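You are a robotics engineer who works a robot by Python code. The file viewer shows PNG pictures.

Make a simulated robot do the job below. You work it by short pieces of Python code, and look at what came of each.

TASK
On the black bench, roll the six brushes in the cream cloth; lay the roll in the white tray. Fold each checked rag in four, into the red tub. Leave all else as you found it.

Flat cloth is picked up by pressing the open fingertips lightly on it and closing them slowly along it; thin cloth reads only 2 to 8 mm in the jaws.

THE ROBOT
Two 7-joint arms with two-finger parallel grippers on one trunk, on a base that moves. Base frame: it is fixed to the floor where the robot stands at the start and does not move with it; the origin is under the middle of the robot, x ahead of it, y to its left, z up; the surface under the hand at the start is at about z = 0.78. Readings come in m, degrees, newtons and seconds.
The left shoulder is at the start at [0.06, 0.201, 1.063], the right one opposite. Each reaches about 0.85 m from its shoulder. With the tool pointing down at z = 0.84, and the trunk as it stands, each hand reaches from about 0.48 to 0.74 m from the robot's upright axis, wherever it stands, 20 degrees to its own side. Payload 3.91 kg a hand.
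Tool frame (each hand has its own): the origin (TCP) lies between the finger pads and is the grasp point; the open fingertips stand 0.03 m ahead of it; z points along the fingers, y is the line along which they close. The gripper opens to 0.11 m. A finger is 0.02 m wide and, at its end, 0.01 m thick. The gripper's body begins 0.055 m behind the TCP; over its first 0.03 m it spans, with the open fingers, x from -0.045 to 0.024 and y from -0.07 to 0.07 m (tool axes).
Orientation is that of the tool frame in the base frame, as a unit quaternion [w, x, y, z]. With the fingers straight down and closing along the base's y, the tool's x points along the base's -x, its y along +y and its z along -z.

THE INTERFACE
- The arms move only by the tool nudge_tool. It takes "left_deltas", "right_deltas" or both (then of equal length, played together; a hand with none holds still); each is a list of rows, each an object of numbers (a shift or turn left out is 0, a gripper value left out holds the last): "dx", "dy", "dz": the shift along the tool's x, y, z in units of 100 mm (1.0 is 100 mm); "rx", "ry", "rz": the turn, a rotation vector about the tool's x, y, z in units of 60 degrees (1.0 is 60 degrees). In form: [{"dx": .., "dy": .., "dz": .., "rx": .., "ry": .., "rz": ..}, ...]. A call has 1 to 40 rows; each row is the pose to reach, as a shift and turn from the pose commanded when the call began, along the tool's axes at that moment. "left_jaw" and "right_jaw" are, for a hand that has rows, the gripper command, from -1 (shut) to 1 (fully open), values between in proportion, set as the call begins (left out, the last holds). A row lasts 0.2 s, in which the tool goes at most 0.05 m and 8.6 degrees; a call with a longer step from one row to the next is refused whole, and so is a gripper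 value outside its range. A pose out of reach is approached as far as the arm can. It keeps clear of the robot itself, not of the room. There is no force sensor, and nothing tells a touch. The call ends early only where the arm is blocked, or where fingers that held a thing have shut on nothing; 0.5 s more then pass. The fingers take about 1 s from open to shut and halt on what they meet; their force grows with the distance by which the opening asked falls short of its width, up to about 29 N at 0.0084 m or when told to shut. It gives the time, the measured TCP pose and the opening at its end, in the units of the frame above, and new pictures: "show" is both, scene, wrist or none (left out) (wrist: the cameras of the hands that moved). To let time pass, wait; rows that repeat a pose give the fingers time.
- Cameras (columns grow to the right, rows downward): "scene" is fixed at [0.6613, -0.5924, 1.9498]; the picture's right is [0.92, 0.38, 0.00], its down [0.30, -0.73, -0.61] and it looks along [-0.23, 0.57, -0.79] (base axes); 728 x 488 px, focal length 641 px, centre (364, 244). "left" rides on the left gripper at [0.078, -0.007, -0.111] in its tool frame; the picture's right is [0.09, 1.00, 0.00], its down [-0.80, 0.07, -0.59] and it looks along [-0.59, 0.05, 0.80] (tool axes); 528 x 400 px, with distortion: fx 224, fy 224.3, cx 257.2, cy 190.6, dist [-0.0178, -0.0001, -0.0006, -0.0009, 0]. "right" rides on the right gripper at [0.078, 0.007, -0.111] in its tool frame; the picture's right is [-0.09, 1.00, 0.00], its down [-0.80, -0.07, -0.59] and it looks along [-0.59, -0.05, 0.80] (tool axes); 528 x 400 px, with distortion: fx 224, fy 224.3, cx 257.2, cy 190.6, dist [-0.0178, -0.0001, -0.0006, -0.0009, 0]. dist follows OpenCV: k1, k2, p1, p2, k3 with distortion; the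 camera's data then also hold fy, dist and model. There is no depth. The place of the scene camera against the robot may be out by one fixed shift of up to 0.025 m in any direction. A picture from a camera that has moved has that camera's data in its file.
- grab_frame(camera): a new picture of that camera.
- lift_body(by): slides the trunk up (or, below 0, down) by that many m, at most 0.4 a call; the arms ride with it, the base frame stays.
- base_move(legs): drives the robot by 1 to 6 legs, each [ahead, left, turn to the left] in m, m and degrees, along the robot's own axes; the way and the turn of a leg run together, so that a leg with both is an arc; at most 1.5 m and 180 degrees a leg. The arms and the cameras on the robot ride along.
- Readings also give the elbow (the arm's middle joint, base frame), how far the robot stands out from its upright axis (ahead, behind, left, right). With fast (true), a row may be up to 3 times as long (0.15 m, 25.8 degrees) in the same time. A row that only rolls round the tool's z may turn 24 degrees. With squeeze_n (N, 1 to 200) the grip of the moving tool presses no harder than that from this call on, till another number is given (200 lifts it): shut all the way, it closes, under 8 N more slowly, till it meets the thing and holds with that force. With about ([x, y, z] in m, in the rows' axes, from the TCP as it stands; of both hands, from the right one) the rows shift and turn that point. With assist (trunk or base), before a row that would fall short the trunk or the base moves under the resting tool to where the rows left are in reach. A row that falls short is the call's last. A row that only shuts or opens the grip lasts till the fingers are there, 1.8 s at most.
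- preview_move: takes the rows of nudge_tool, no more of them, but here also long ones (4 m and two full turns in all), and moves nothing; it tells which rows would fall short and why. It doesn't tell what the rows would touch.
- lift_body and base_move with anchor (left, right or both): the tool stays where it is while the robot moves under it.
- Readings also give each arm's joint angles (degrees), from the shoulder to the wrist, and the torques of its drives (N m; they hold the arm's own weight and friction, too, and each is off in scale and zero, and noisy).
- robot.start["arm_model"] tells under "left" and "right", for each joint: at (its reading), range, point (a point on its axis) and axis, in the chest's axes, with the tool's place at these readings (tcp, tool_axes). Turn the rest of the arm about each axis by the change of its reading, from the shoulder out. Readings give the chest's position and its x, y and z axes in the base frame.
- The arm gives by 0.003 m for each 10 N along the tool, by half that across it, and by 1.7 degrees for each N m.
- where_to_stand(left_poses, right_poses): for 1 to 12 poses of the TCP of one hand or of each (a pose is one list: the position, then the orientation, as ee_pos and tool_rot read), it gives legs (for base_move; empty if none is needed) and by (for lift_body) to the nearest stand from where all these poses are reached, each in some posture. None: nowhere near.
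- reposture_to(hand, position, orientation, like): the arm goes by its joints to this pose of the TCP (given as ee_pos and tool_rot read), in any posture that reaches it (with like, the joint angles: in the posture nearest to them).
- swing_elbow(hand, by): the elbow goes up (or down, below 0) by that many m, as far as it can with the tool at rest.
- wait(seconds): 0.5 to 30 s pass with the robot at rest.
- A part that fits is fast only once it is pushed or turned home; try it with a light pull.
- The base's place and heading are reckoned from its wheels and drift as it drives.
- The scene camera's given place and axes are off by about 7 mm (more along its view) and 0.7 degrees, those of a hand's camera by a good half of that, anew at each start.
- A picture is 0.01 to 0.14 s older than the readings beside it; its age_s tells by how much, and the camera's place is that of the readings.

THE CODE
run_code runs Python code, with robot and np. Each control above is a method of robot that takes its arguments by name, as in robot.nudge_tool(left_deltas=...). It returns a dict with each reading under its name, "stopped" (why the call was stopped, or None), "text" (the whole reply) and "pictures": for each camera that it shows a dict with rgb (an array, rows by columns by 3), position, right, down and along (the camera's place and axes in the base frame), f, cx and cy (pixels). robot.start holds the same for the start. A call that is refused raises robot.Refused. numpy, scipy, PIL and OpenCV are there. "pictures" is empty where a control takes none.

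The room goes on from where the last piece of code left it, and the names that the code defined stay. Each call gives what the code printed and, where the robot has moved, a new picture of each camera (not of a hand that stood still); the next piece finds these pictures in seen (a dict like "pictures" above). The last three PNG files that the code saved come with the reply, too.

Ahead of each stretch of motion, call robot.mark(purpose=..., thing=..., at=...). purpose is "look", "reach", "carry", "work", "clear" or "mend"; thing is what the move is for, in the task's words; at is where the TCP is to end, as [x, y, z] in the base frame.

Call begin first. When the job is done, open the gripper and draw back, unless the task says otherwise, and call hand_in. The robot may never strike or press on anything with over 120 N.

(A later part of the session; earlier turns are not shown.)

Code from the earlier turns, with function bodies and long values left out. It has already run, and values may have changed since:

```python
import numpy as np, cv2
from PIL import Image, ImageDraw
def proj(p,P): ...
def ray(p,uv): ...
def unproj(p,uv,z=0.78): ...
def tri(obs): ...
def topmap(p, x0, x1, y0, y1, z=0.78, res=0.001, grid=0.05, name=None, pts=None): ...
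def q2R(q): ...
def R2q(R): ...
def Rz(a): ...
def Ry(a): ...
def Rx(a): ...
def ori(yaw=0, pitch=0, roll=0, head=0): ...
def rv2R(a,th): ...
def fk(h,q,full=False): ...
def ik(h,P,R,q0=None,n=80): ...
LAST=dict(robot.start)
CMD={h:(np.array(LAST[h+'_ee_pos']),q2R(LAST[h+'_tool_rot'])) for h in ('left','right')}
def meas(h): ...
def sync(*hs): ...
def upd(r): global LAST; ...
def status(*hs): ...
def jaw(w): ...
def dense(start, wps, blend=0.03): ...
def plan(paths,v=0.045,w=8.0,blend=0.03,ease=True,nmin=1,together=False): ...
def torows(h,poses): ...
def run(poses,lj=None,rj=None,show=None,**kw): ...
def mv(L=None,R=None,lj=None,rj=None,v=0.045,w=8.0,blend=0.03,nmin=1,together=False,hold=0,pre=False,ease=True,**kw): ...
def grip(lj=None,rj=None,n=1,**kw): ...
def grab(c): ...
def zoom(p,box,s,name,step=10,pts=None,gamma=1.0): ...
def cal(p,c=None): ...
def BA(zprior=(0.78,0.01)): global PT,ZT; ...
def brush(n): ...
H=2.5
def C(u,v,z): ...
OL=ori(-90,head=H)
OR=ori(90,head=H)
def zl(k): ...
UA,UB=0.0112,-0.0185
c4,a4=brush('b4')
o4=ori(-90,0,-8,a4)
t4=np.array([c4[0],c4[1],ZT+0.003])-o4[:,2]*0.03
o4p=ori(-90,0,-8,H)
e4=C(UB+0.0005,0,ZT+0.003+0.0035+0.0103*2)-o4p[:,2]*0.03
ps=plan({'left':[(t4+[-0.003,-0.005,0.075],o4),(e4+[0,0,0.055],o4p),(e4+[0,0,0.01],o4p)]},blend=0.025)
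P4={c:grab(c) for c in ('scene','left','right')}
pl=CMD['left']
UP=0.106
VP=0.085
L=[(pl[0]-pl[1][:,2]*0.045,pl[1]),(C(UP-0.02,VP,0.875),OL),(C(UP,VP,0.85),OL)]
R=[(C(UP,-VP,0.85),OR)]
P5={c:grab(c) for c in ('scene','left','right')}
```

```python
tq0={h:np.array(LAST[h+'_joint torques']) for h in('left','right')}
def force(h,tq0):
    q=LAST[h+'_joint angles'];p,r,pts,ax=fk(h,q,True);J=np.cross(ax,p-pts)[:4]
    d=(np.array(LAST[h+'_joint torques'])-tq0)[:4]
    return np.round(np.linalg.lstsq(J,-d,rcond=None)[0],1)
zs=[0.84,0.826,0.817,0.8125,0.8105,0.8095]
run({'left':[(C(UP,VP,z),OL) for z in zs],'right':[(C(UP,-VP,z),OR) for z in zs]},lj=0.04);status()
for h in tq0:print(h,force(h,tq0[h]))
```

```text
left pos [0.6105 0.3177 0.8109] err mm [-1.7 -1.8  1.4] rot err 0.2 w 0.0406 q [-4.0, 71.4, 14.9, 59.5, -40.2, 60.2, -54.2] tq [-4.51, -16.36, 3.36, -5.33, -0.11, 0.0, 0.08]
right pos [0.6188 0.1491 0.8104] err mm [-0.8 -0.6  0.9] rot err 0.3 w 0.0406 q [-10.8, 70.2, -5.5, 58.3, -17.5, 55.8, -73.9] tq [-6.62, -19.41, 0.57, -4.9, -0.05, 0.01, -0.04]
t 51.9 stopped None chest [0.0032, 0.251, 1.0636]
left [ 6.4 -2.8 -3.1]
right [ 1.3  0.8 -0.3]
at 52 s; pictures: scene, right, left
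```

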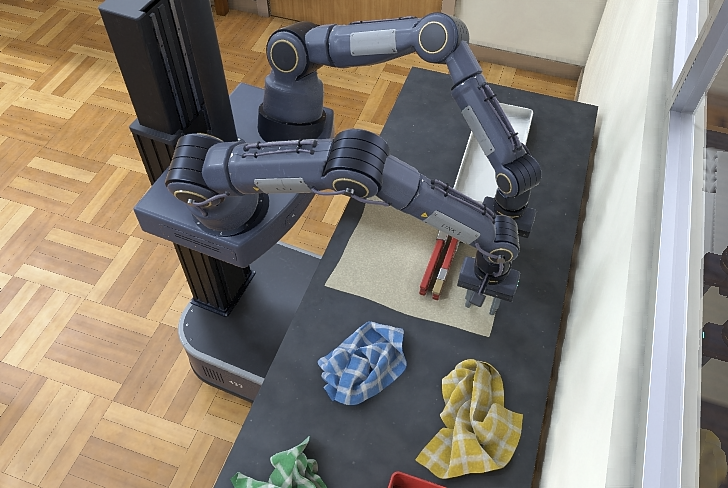

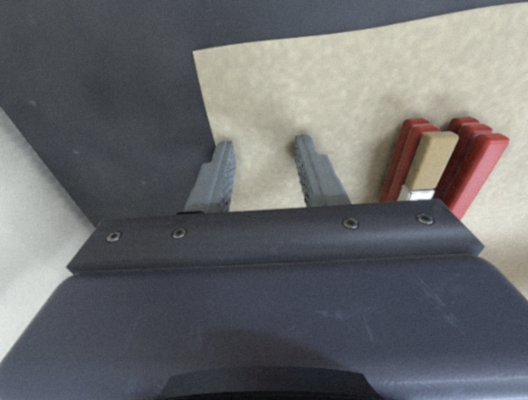

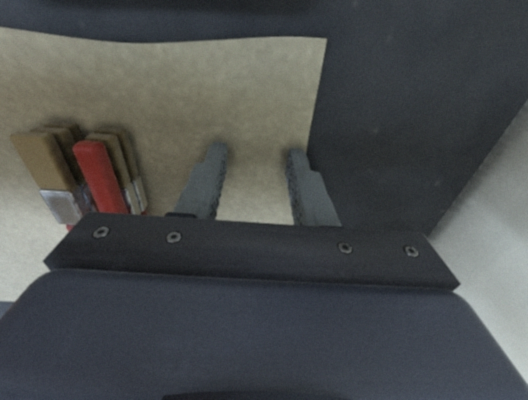

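```python
tq1={h:np.array(LAST[h+'_joint torques']) for h in('left','right')}
run({'left':[(C(UP,VP,0.808),OL)],'right':[(C(UP,-VP,0.808),OR)]});status()
for h in tq1:print(h,force(h,tq1[h]))
```

```text
left pos [0.6105 0.3175 0.8107] err mm [-1.7 -2.   2.7] rot err 0.1 w 0.0406 q [-4.0, 71.5, 14.9, 59.4, -40.2, 60.2, -54.2] tq [-4.62, -13.6, 2.6, -5.09, -0.13, -0.13, 0.08]
right pos [0.6188 0.1491 0.8103] err mm [-0.8 -0.6  2.3] rot err 0.3 w 0.0406 q [-10.8, 70.3, -5.5, 58.2, -17.5, 55.8, -74.0] tq [-5.43, -17.03, 0.54, -4.68, -0.12, -0.12, -0.07]
t 52.3 stopped None chest [0.0027, 0.251, 1.0637]
left [-3.3  2.   6.4]
right [-3.4 -0.5  6.1]
at 52 s; pictures: scene
```

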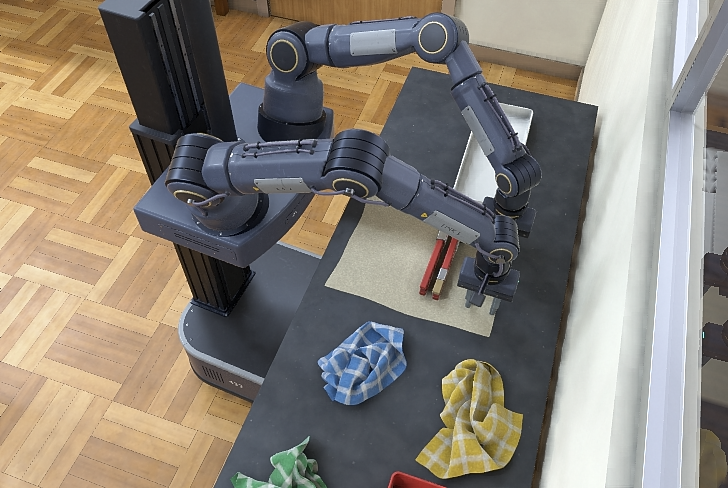

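```python
us=[0,0.002,0.005,0.008,0.011,0.014,0.016,0.016]
robot.mark(purpose='work',thing='cream cloth',at=C(UP-0.016,VP,0.81).tolist())
run({'left':[(C(UP-u,VP,0.8085),OL) for u in us],'right':[(C(UP-u,-VP,0.8085),OR) for u in us]},lj=0,rj=0,squeeze_n=7.5);status()
P6={c:grab(c) for c in ('scene','left','right')}
a=zoom(P6['left'],(120,20,400,230),3,None,0);b=zoom(P6['right'],(120,20,400,230),3,None,0)
Image.fromarray(np.hstack([np.array(a),np.array(b)])).save('a.png')
```

```text
left pos [0.5958 0.3173 0.8108] err mm [-0.4 -1.5  2.3] rot err 0.2 w 0.002 q [-3.3, 69.5, 15.8, 64.4, -41.7, 58.2, -51.5] tq [-3.95, -14.61, 3.0, -3.79, 0.01, 0.15, 0.06]
right pos [0.6037 0.1485 0.8103] err mm [ 0.1 -0.5  1.8] rot err 0.5 w 0.002 q [-11.3, 67.8, -5.8, 63.8, -17.9, 52.7, -72.8] tq [-5.77, -16.6, 0.52, -3.68, 0.0, 0.26, -0.04]
t 57.1 stopped None chest [0.0029, 0.251, 1.0629]
at 57 s; pictures: scene, right, left, a.png
```

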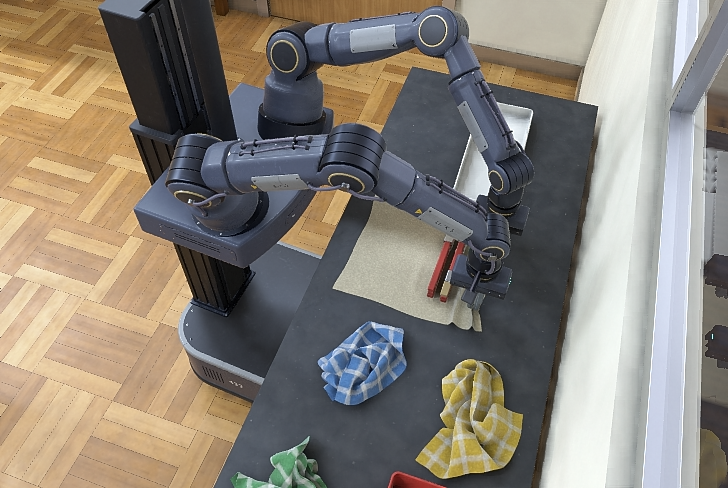

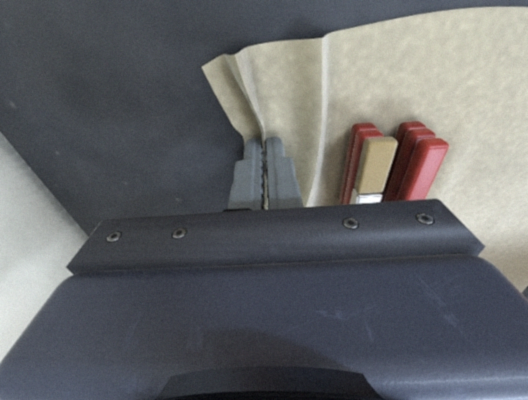

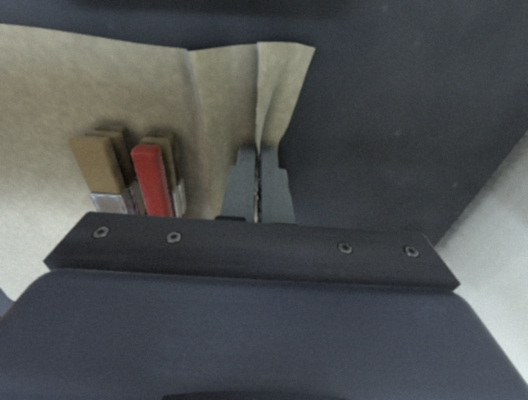

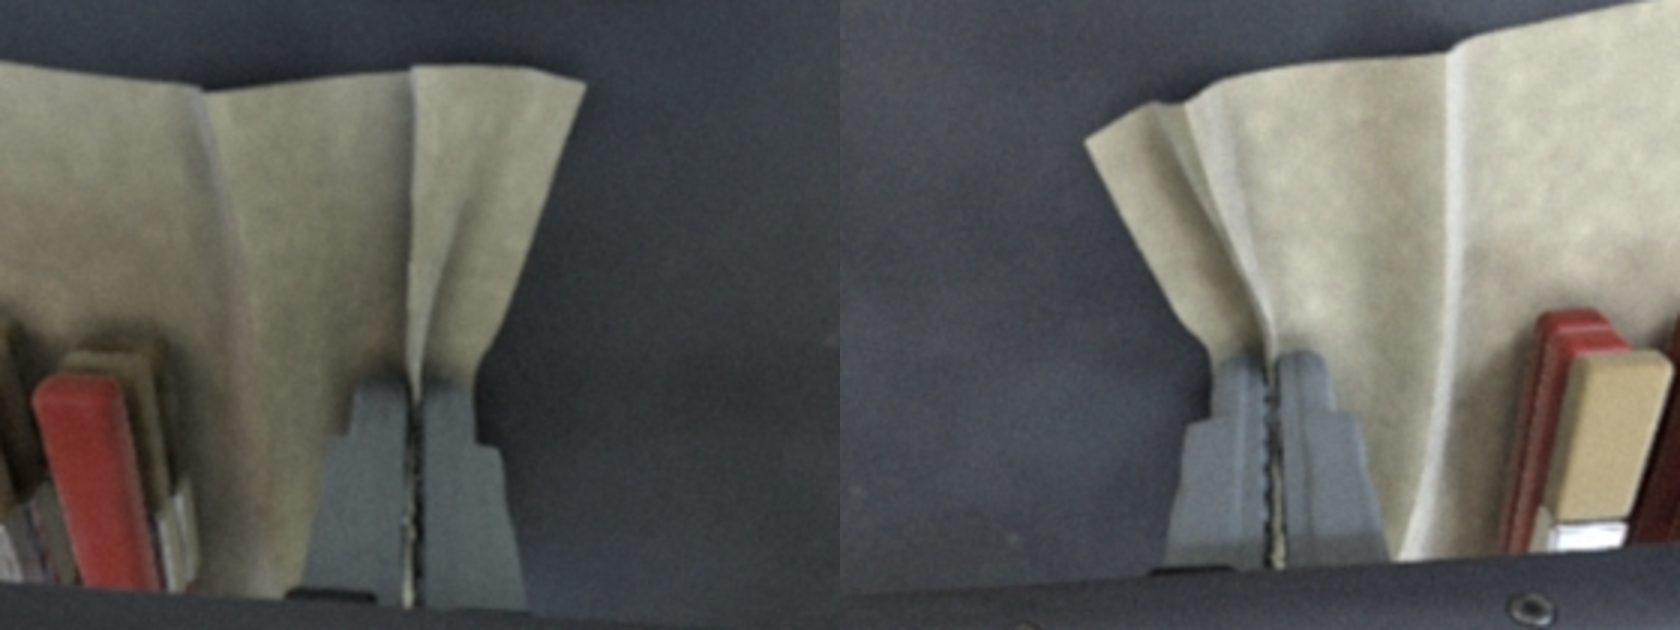

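```python
a=topmap(cal(P6['left']),0.46,0.66,0.2,0.42,name='m1.png',z=ZT+0.032,res=0.0003,grid=0.01)
b=topmap(cal(P6['right']),0.46,0.66,0.05,0.27,name='m2.png',z=ZT+0.032,res=0.0003,grid=0.01)
topmap(cal(P6['scene']),0.25,0.75,0.0,0.5,name='m3.png',z=ZT+0.001,res=0.0006);
```

```text
at 57 s; pictures: m1.png, m2.png, m3.png
```

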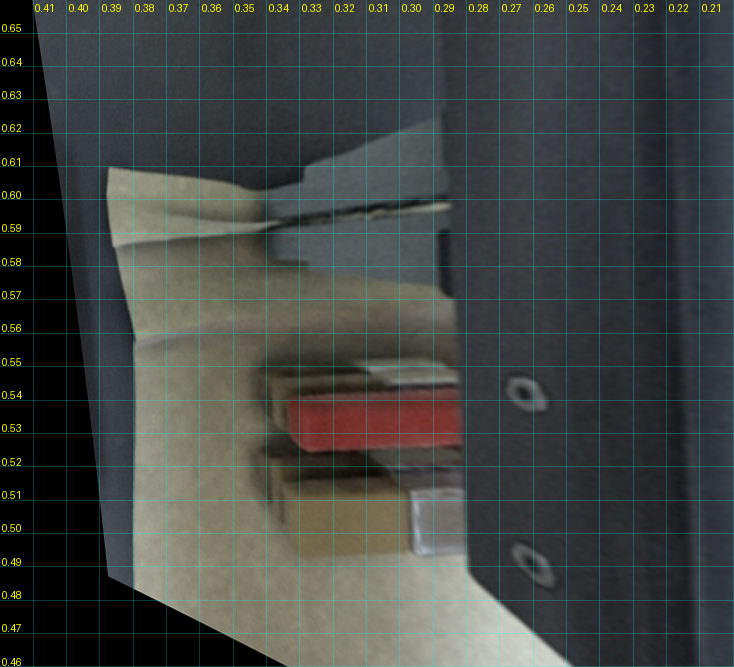

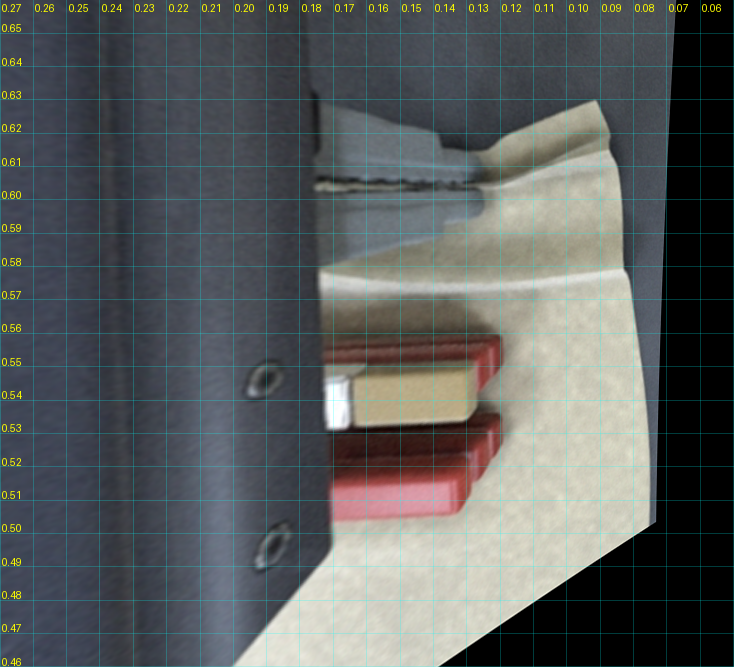

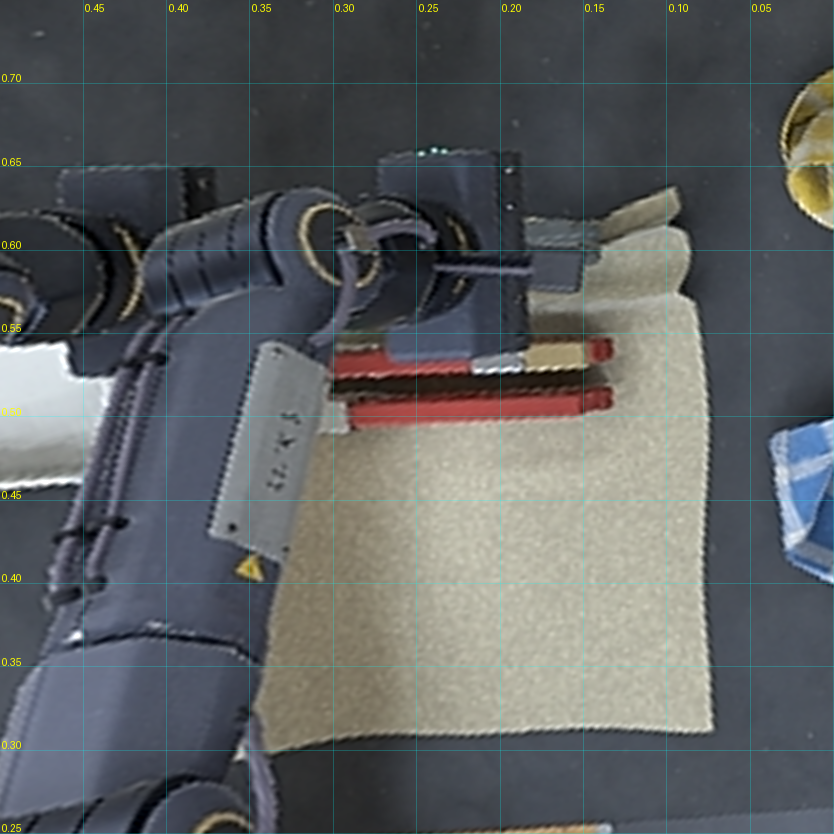

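```python
Z0=0.7805
def TP(h,u,ht,pitch,v,roll=0,hd=None):
    o=ori(-90 if h=='left' else 90,pitch,roll,H if hd is None else hd)
    return (C(u,v,Z0+ht)-o[:,2]*0.03,o)
def both(lst,v): return dict(L=[TP('left',u,ht,p,v) for u,ht,p in lst],R=[TP('right',u,ht,p,-v) for u,ht,p in lst])
path=[(0.087,0.025,-8),(0.066,0.050,-22),(0.036,0.057,-36),(0.013,0.051,-48),(0.000,0.0425,-55)]
r=mv(**both(path,VP),pre=True,v=0.016,w=6,blend=0.012)
if 'every row' in r['text']:
    robot.mark(purpose='work',thing='cream cloth',at=TP('left',*path[-1],VP)[0].tolist())
    mv(**both(path,VP),v=0.016,w=6,blend=0.012,squeeze_n=15);status()
    P6={c:grab(c) for c in ('scene','left','right')}
def hands(P,box=(100,0,428,240),s=2,name='a.png'):
    a=zoom(P['left'],box,s,None,0);b=zoom(P['right'],box,s,None,0)
    Image.fromarray(np.hstack([np.array(a),np.array(b)])).save(name)
hands(P6,(120,20,400,230),3)
zoom(P6['scene'],(330,170,540,350),6,'b.png',0);
```

```text
11 rows: every row is in reach
left pos [0.4797 0.3126 0.8404] err mm [-2.  -1.2  0.2] rot err 0.3 w 0.002 q [-20.8, 61.2, 1.4, 123.7, -143.4, 63.1, 68.3] tq [-3.57, -11.7, 1.46, -1.54, -0.37, 0.72, 0.01]
right pos [0.4879 0.1434 0.8413] err mm [-1.3 -0.6  1.1] rot err 0.2 w 0.002 q [-56.6, 78.0, -49.6, 126.7, 2.7, -48.1, -49.4] tq [-3.32, -13.33, -4.05, -0.86, 0.34, -0.61, -0.07]
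t 60.1 stopped None chest [0.0021, 0.2513, 1.0631]
at 60 s; pictures: scene, right, left, a.png, b.png
```

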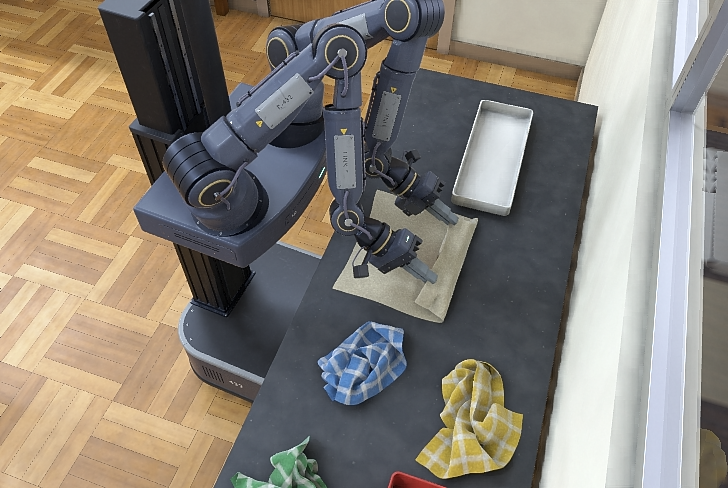

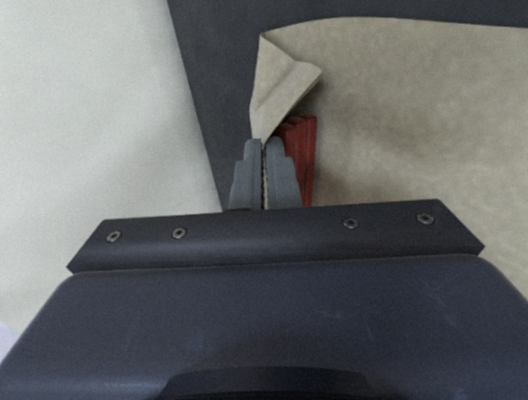

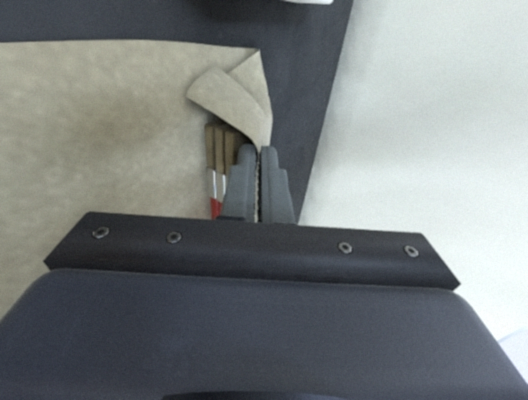

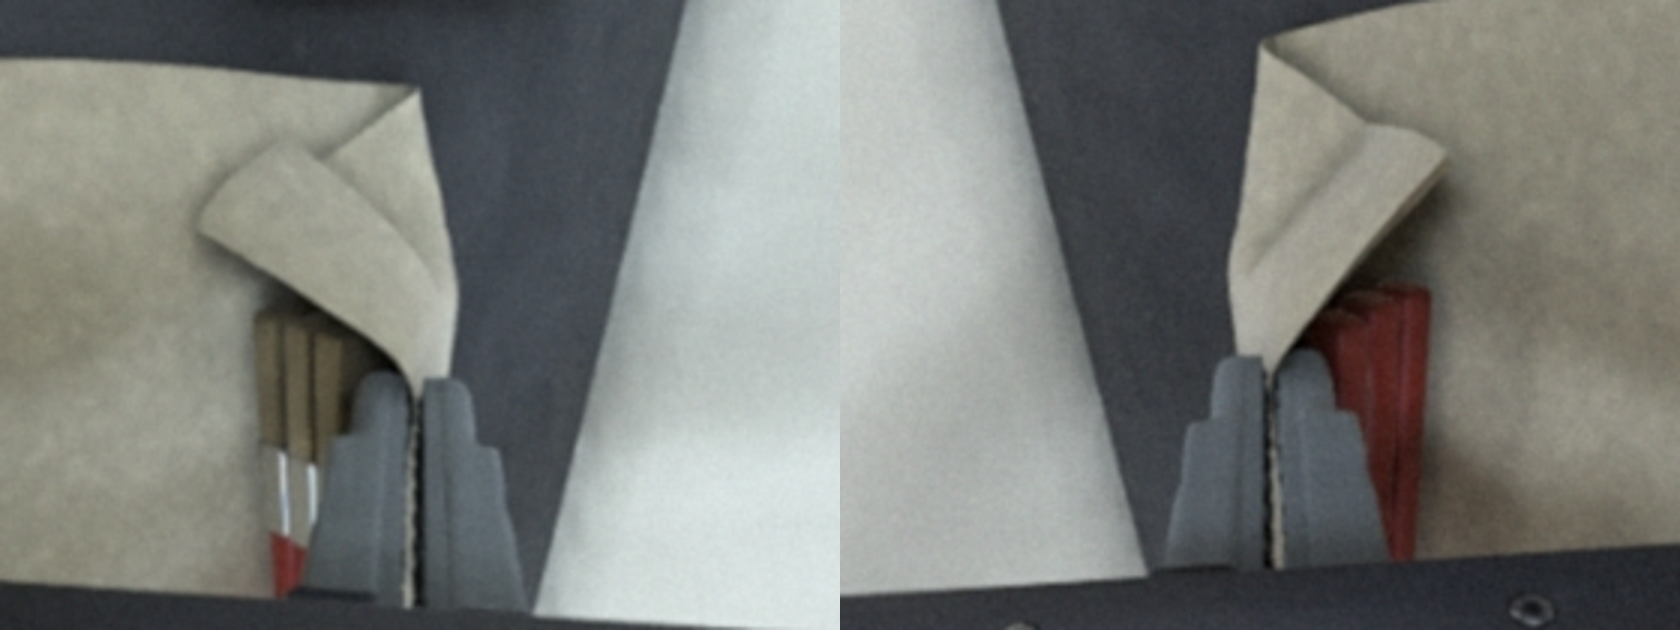

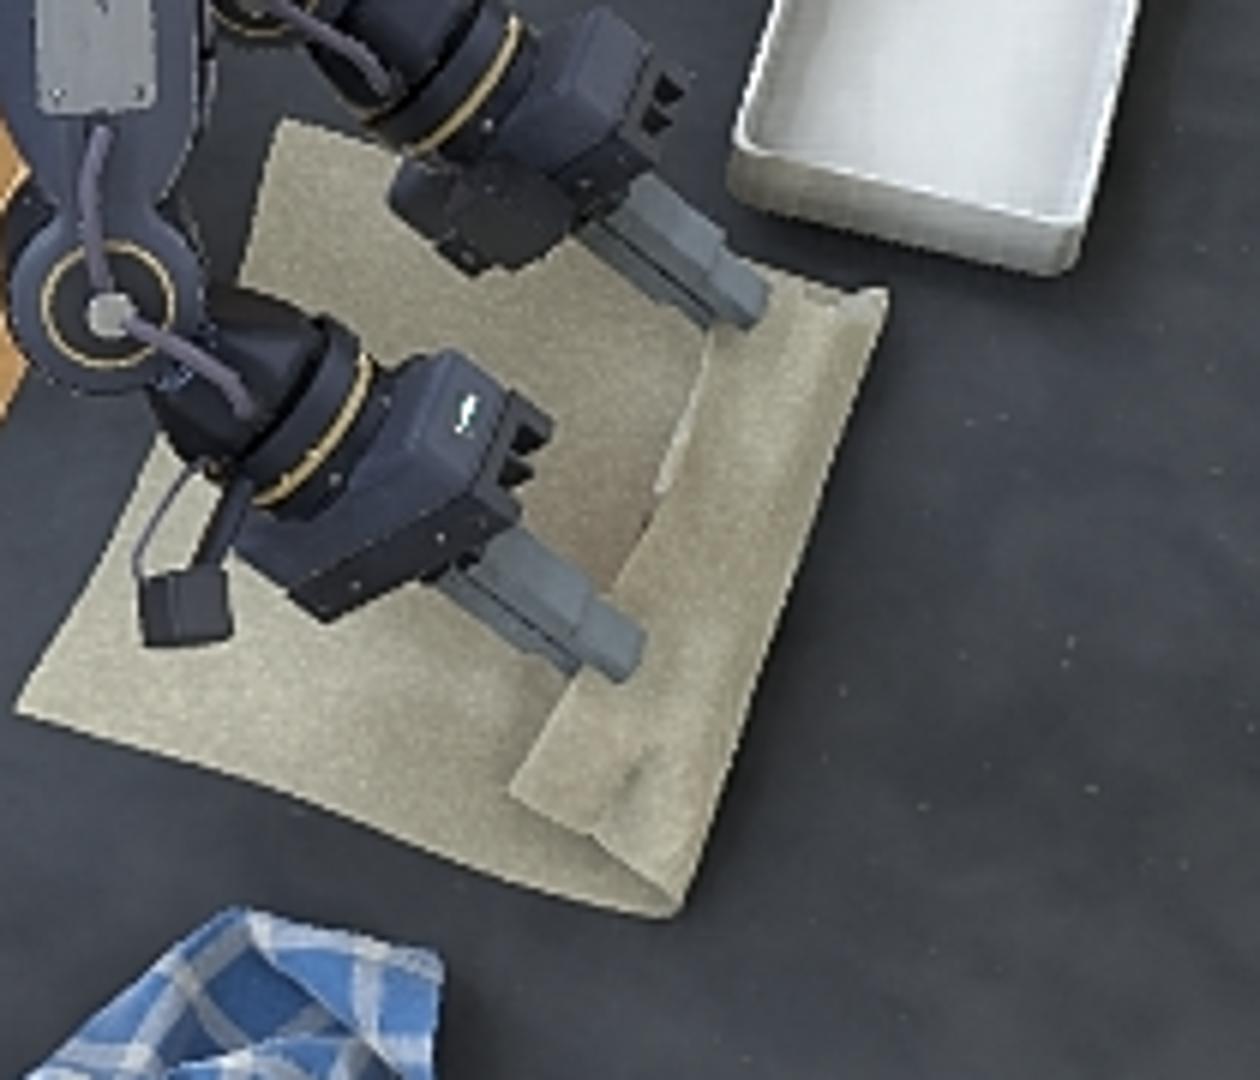

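```python
topmap(cal(P6['scene']),0.42,0.62,0.03,0.43,name='m3.png',z=Z0+0.02,res=0.0003,grid=0.02);
a=zoom(P6['left'],(170,30,310,190),6,None,0,gamma=0.8);b=zoom(P6['right'],(210,10,350,170),6,None,0,gamma=0.8)
Image.fromarray(np.hstack([np.array(a),np.array(b)])).save('a.png')
```

```text
at 60 s; pictures: m3.png, a.png
```

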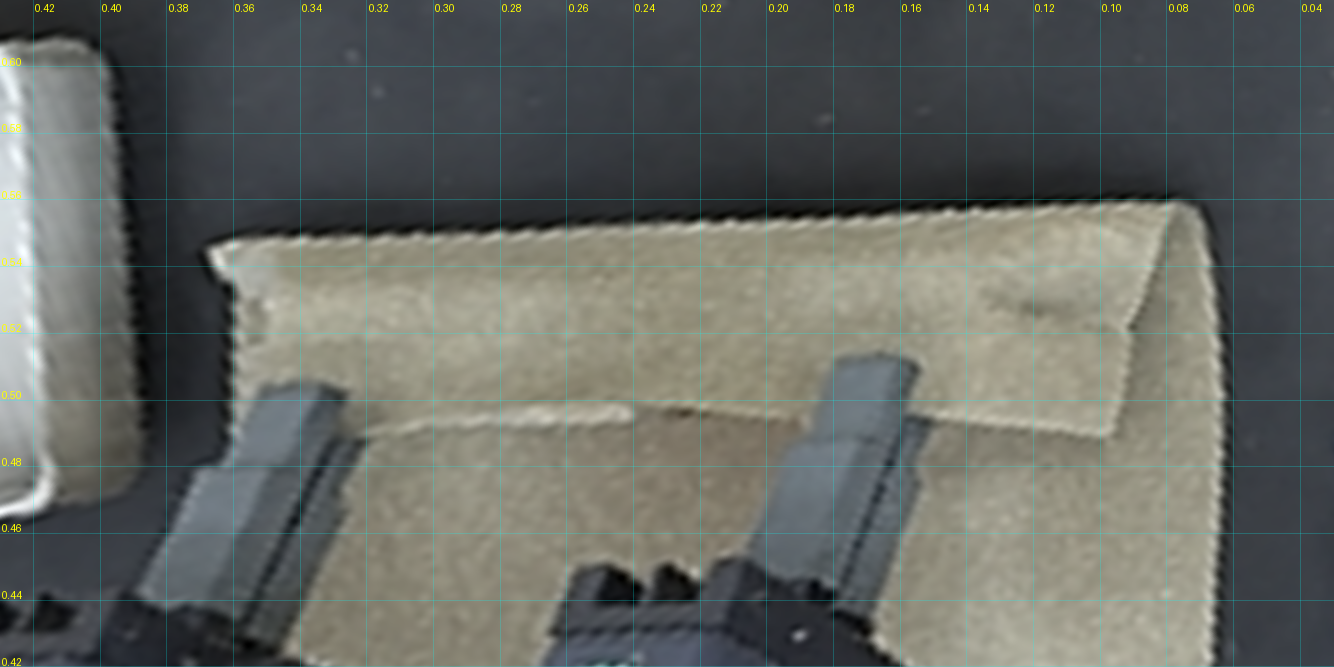

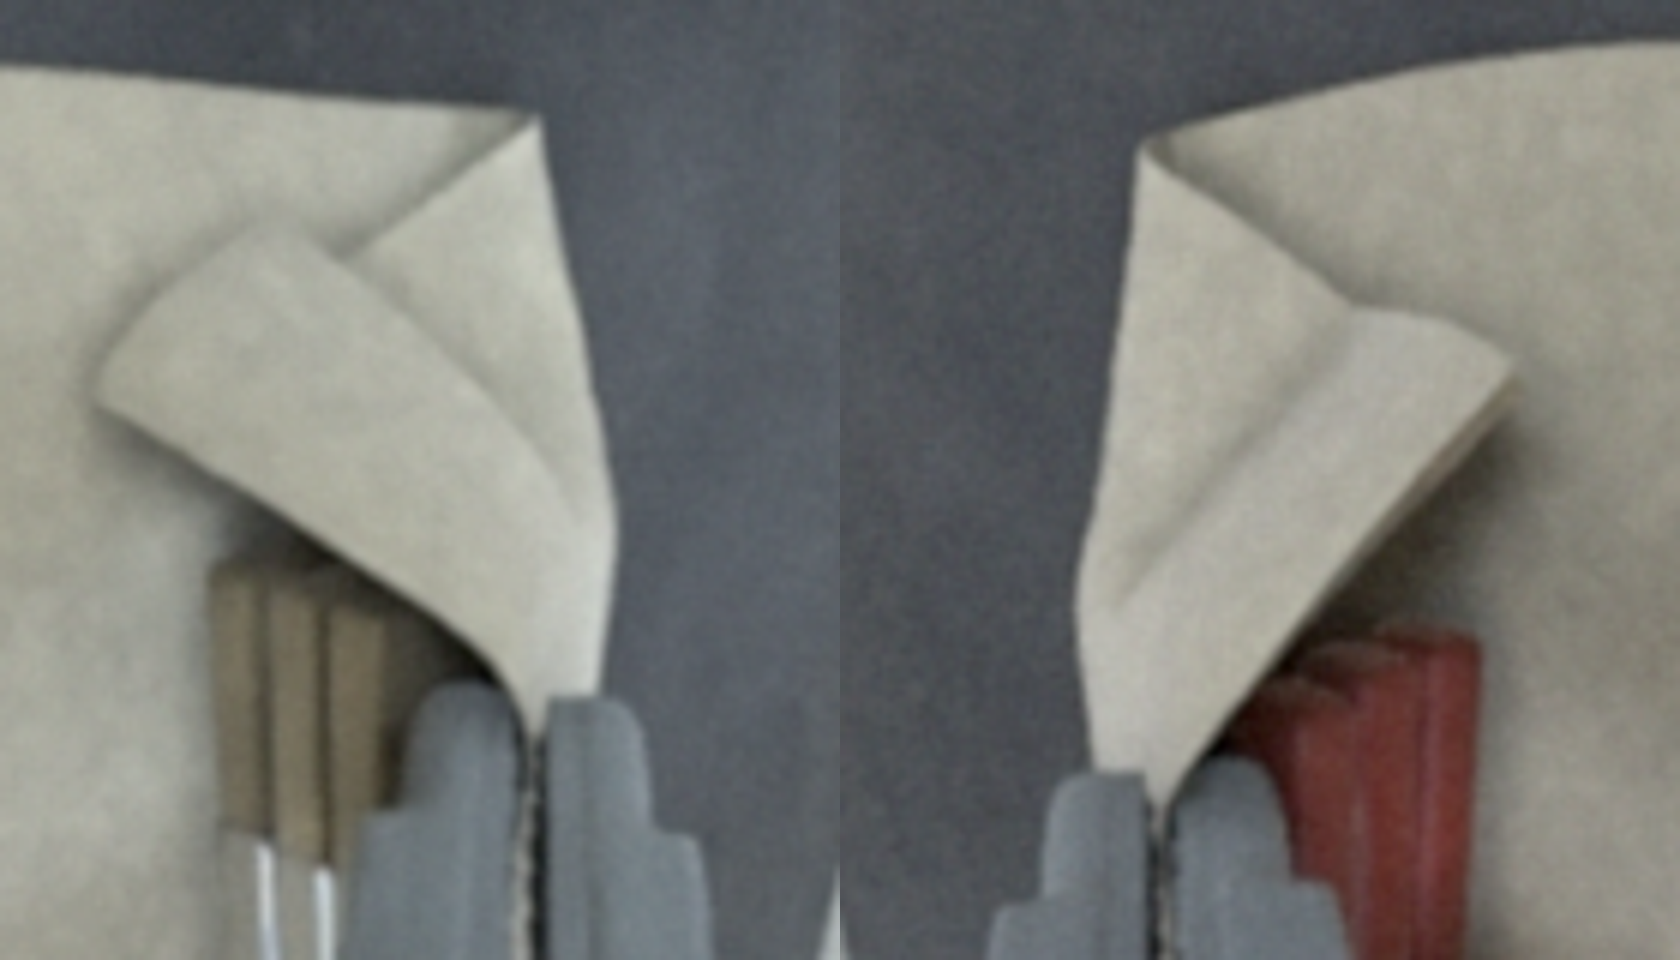

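```python
mv(**both([(-0.009,0.0415,-55)],VP),v=0.005)
VG=0.07
robot.mark(purpose='clear',thing='cream cloth',at=TP('left',0.02,0.08,0,VG)[0].tolist())
pre=[(-0.010,0.0415,-55),(-0.012,0.041,-55),(-0.018,0.040,-55),(-0.030,0.042,-55),(-0.044,0.052,-52)]
run({h:[TP(h,*p,s*VP) for p in pre] for h,s in(('left',1),('right',-1))},lj=0.016,rj=0.016)
mv(**both([(-0.035,0.085,-30),(0.022,0.085,5)],VG),v=0.03,lj=0.075,rj=0.075);status()
P7={c:grab(c) for c in ('scene','left','right')}
hands(P7,(120,0,400,230),3)
zoom(P7['scene'],(330,170,540,350),6,'b.png',0);
```

```text
left pos [0.5296 0.2993 0.8955] err mm [-1.9 -1.7  0.1] rot err 0.2 w 0.0749 q [-4.7, 56.9, 21.7, 77.4, -38.9, 66.0, -45.5] tq [-4.82, -14.22, 4.47, -5.98, -0.06, -0.03, 0.1]
right pos [0.5359 0.1605 0.8961] err mm [-1.7 -0.6  0.7] rot err 0.4 w 0.0753 q [-18.6, 53.5, -8.1, 77.9, -13.6, 59.2, -70.9] tq [-5.96, -16.42, 0.65, -4.93, -0.08, 0.0, 0.01]
t 65.0 stopped None chest [0.0028, 0.251, 1.0631]
at 65 s; pictures: scene, right, left, a.png, b.png
```

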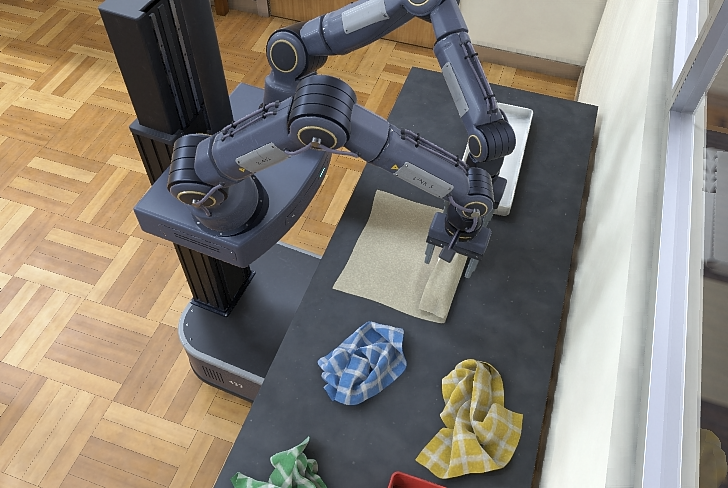

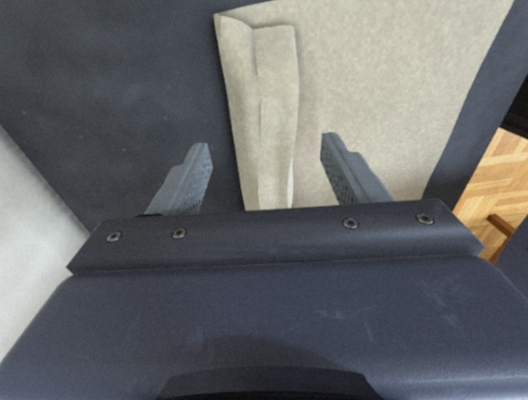

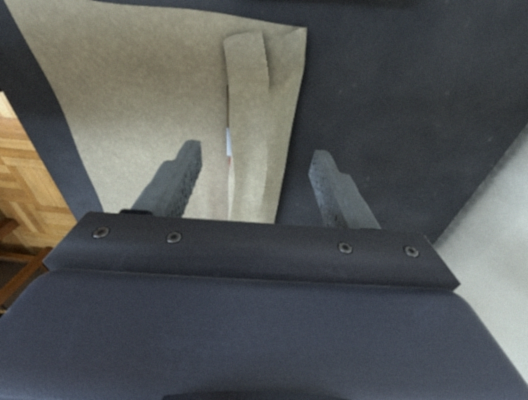

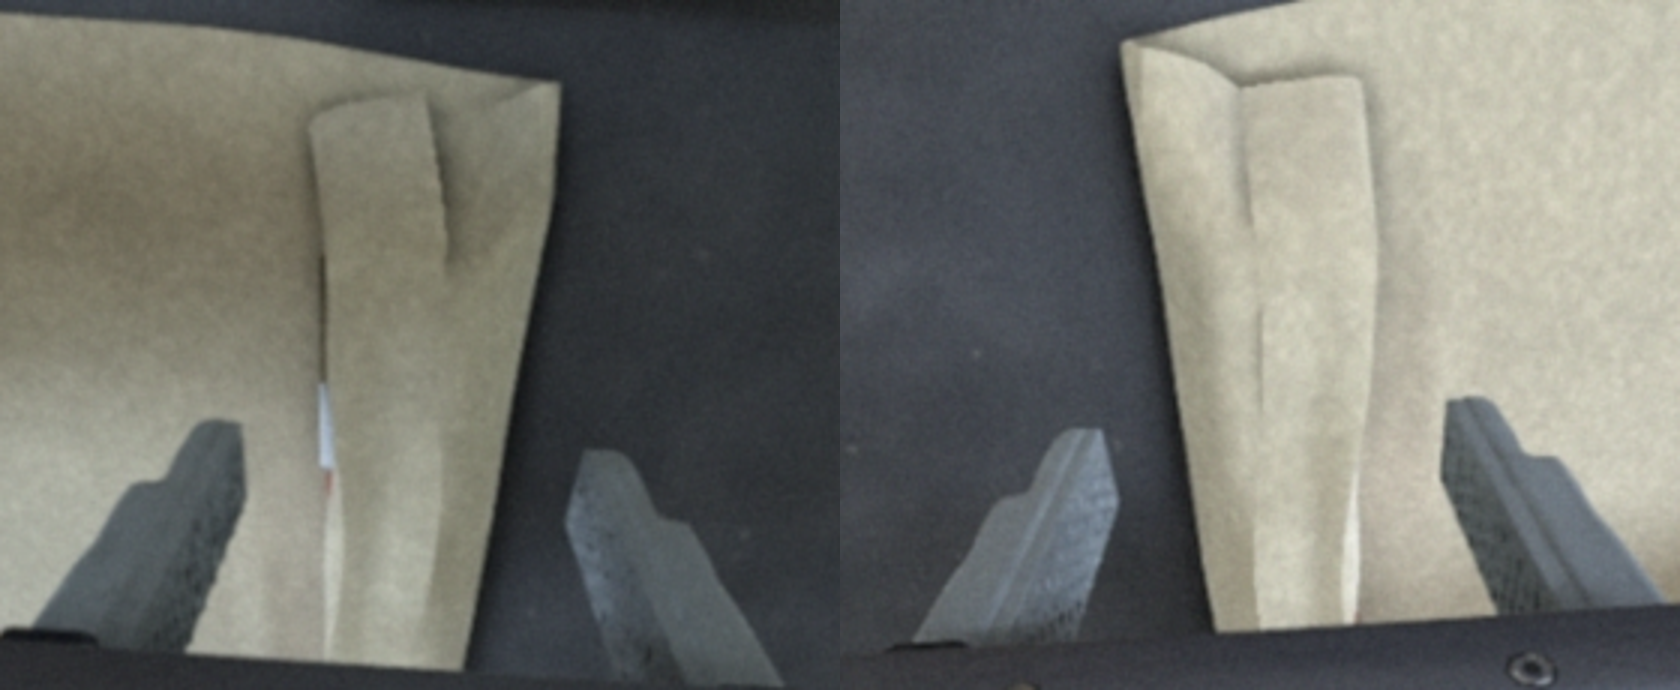

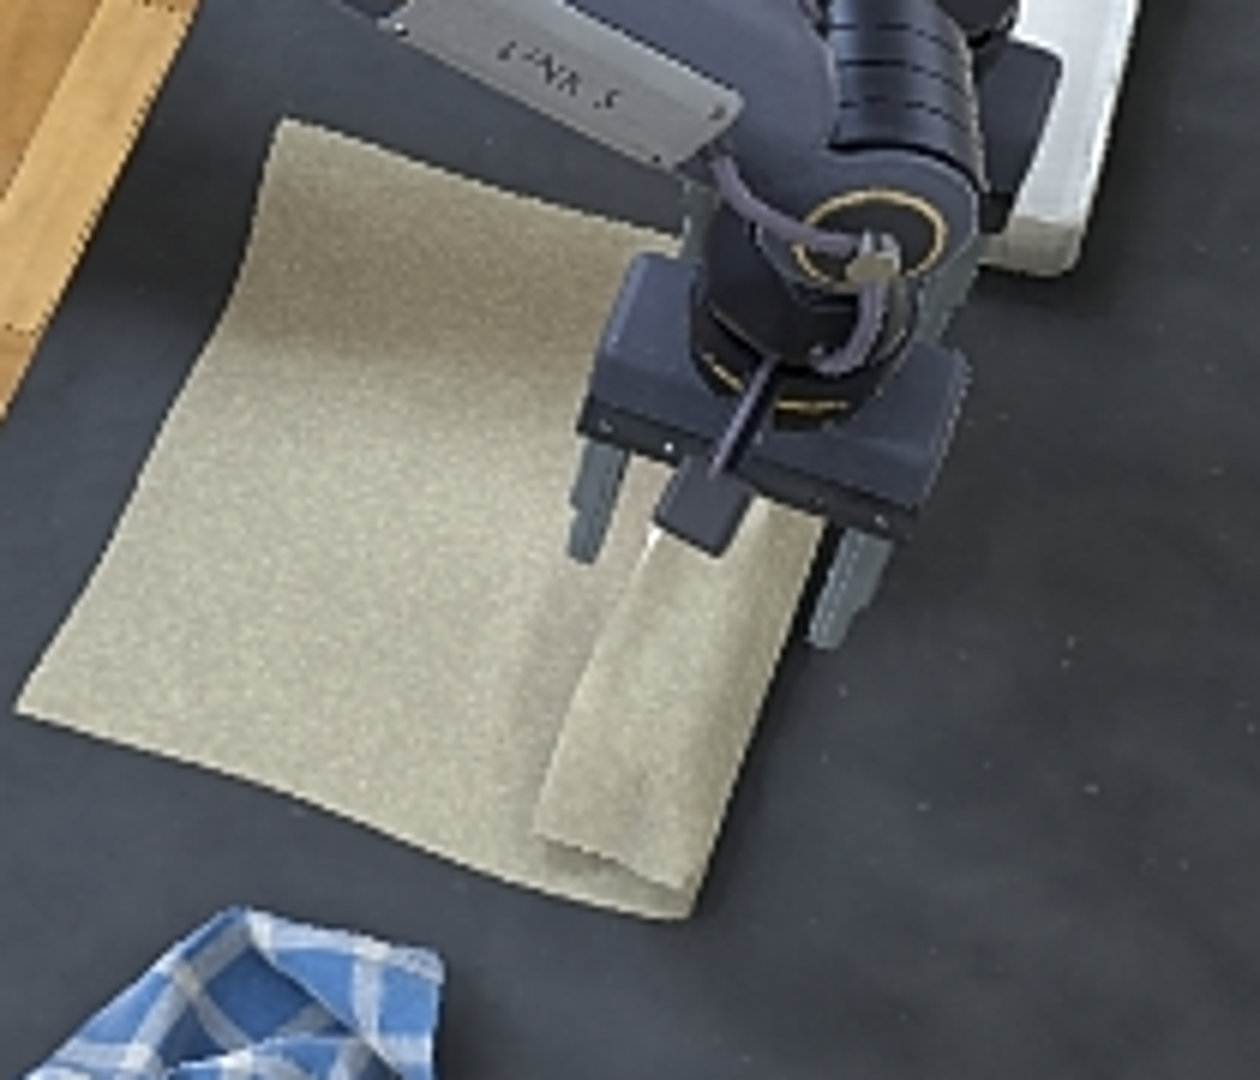

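```python
topmap(cal(P7['left']),0.46,0.60,0.2,0.42,name='m1.png',z=Z0+0.032,res=0.0002,grid=0.01)
topmap(cal(P7['right']),0.46,0.60,0.05,0.27,name='m2.png',z=Z0+0.032,res=0.0002,grid=0.01);
```

```text
at 65 s; pictures: m1.png, m2.png
```

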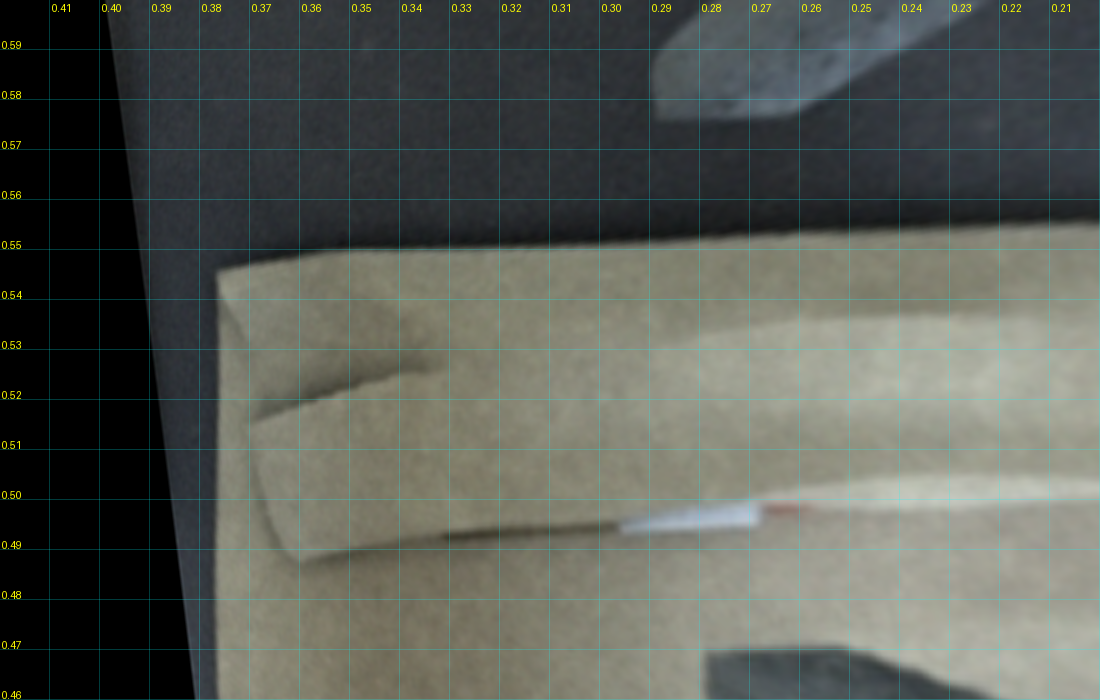

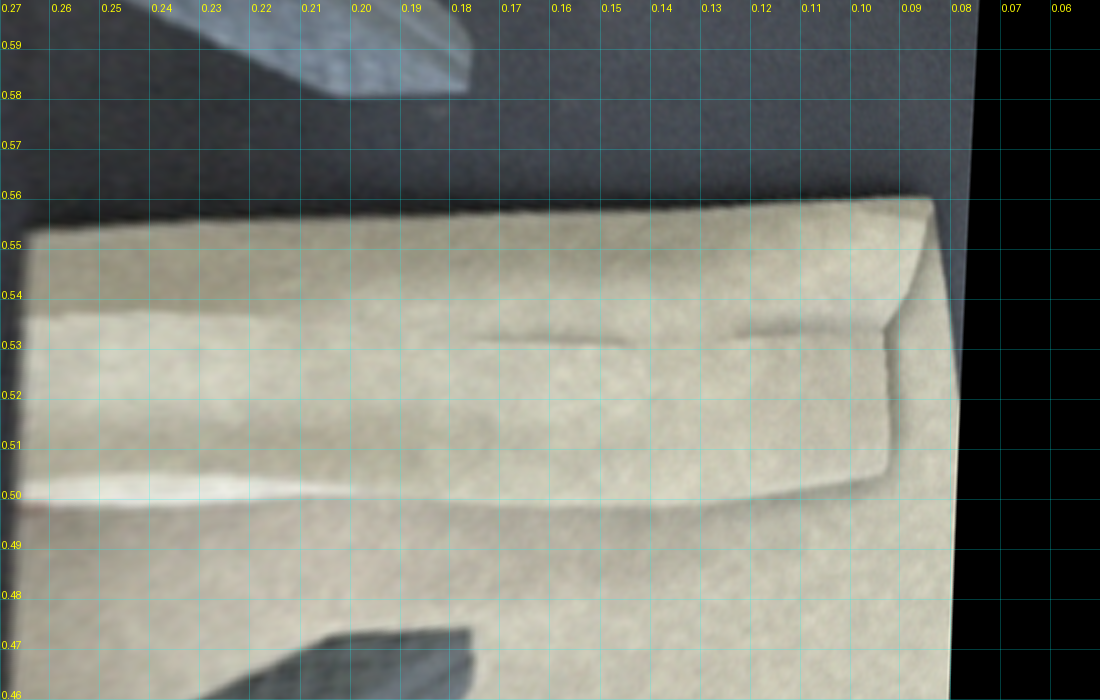

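```python
UC,HC=-0.012,0.035
def GP(h,pitch,v,d=0.014,uc=None,hc=None):
    uc=UC if uc is None else uc;hc=HC if hc is None else hc
    a=np.radians(pitch);return TP(h,uc-d*np.sin(a),hc-d*np.cos(a),pitch,v)
def pv(L=None,R=None):
    a={}
    if L:a['left_deltas']=torows('left',L)
    if R:a['right_deltas']=torows('right',R)
    t=robot.preview_move(**a)['text'];print(t);return 'every row' in t
L=[TP('left',0.012,0.05,0,0.02),TP('left',0.012,0.003,0,0.02),GP('left',-52,0.02),GP('left',-52,0.02)]
R=[GP('right',20,-0.12,-0.05),GP('right',30,-0.12,-0.05),GP('right',38,-0.07,-0.04),GP('right',38,-0.07)]
pv(L,R)
L+=[GP('left',-52,0.02,-0.04),GP('left',-10,0.08,-0.05),GP('left',38,0.07,-0.04),GP('left',38,0.07),GP('left',-52,0.07),GP('left',-52,0.07,-0.04),GP('left',-10,0.08,-0.05),GP('left',38,0.02,-0.04),GP('left',38,0.02)]
R+=[GP('right',38,-0.07)]*4+[GP('right',-52,-0.07)]*5
pv(L,R)
ch=np.array(LAST['chest position'])
for h,p in (('left',GP('left',38,0.02,-0.04)),('left',GP('left',38,0.02)),('right',GP('right',38,-0.07,-0.04))):
    print(ik(h,p[0]-ch,p[1],LAST[h+'_joint angles']))
```

```text
every row is in reach
every row is in reach
(array([-11.06313924,  88.01359771,  23.91186154,  24.41356323,
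       -25.75560827, 111.20297961, -59.2270843 ]), np.float64(0.0002724668689403936))
(array([ -7.39768031,  84.81283974,  23.79405187,  41.49120516,
       -25.56903037,  98.94021683, -55.33907175]), np.float64(0.0003437122637928936))
(array([-11.01727738,  79.90278141,  -5.63808553,  34.80102606,
        -6.78003768, 106.66875011, -77.05412186]), np.float64(0.00027636369071739296))
at 65 s; pictures: scene
```

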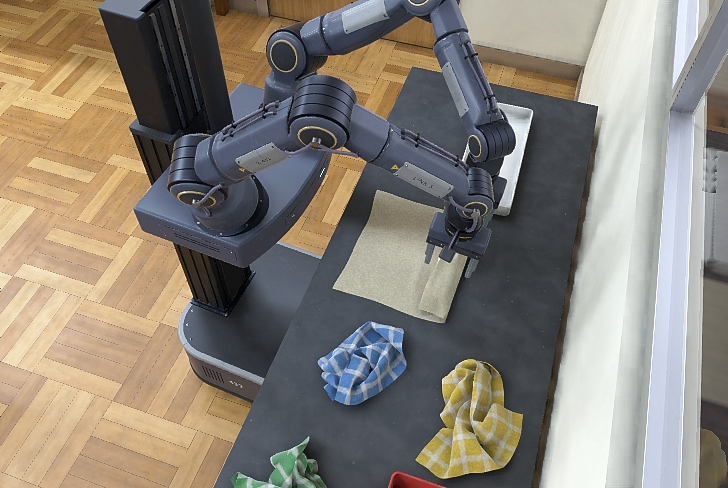

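```python
UC=-0.018
L=[TP('left',0.013,0.055,0,0.022),TP('left',0.013,0.003,0,0.02)]
R=[GP('right',20,-0.125,-0.055),GP('right',30,-0.125,-0.05)]
robot.mark(purpose='reach',thing='brushes in the cream cloth',at=L[-1][0].tolist())
mv(L,R,rj=0.055,v=0.025,blend=0.015)
robot.mark(purpose='work',thing='brushes in the cream cloth',at=L[-1][0].tolist())
grip(lj=0,squeeze_n=5);status()
P8={c:grab(c) for c in ('scene','left','right')}
hands(P8,(120,0,400,230),3)
```

```text
left pos [0.5203 0.2484 0.8134] err mm [-1.8 -2.1 -0.1] rot err 0.3 w 0.0339 q [-10.5, 66.4, 16.6, 78.9, -45.0, 52.6, -35.5] tq [-4.63, -15.03, 4.6, -5.7, 0.05, 0.05, 0.05]
right pos [0.5371 0.1052 0.8852] err mm [-0.3 -0.9  0.4] rot err 0.3 w 0.0566 q [-8.9, 66.6, -6.9, 53.5, -10.0, 92.4, -80.7] tq [-6.73, -19.07, 0.54, -4.89, 0.06, 0.54, -0.03]
t 69.9 stopped None chest [0.0032, 0.2507, 1.0631]
at 70 s; pictures: scene, right, left, a.png
```

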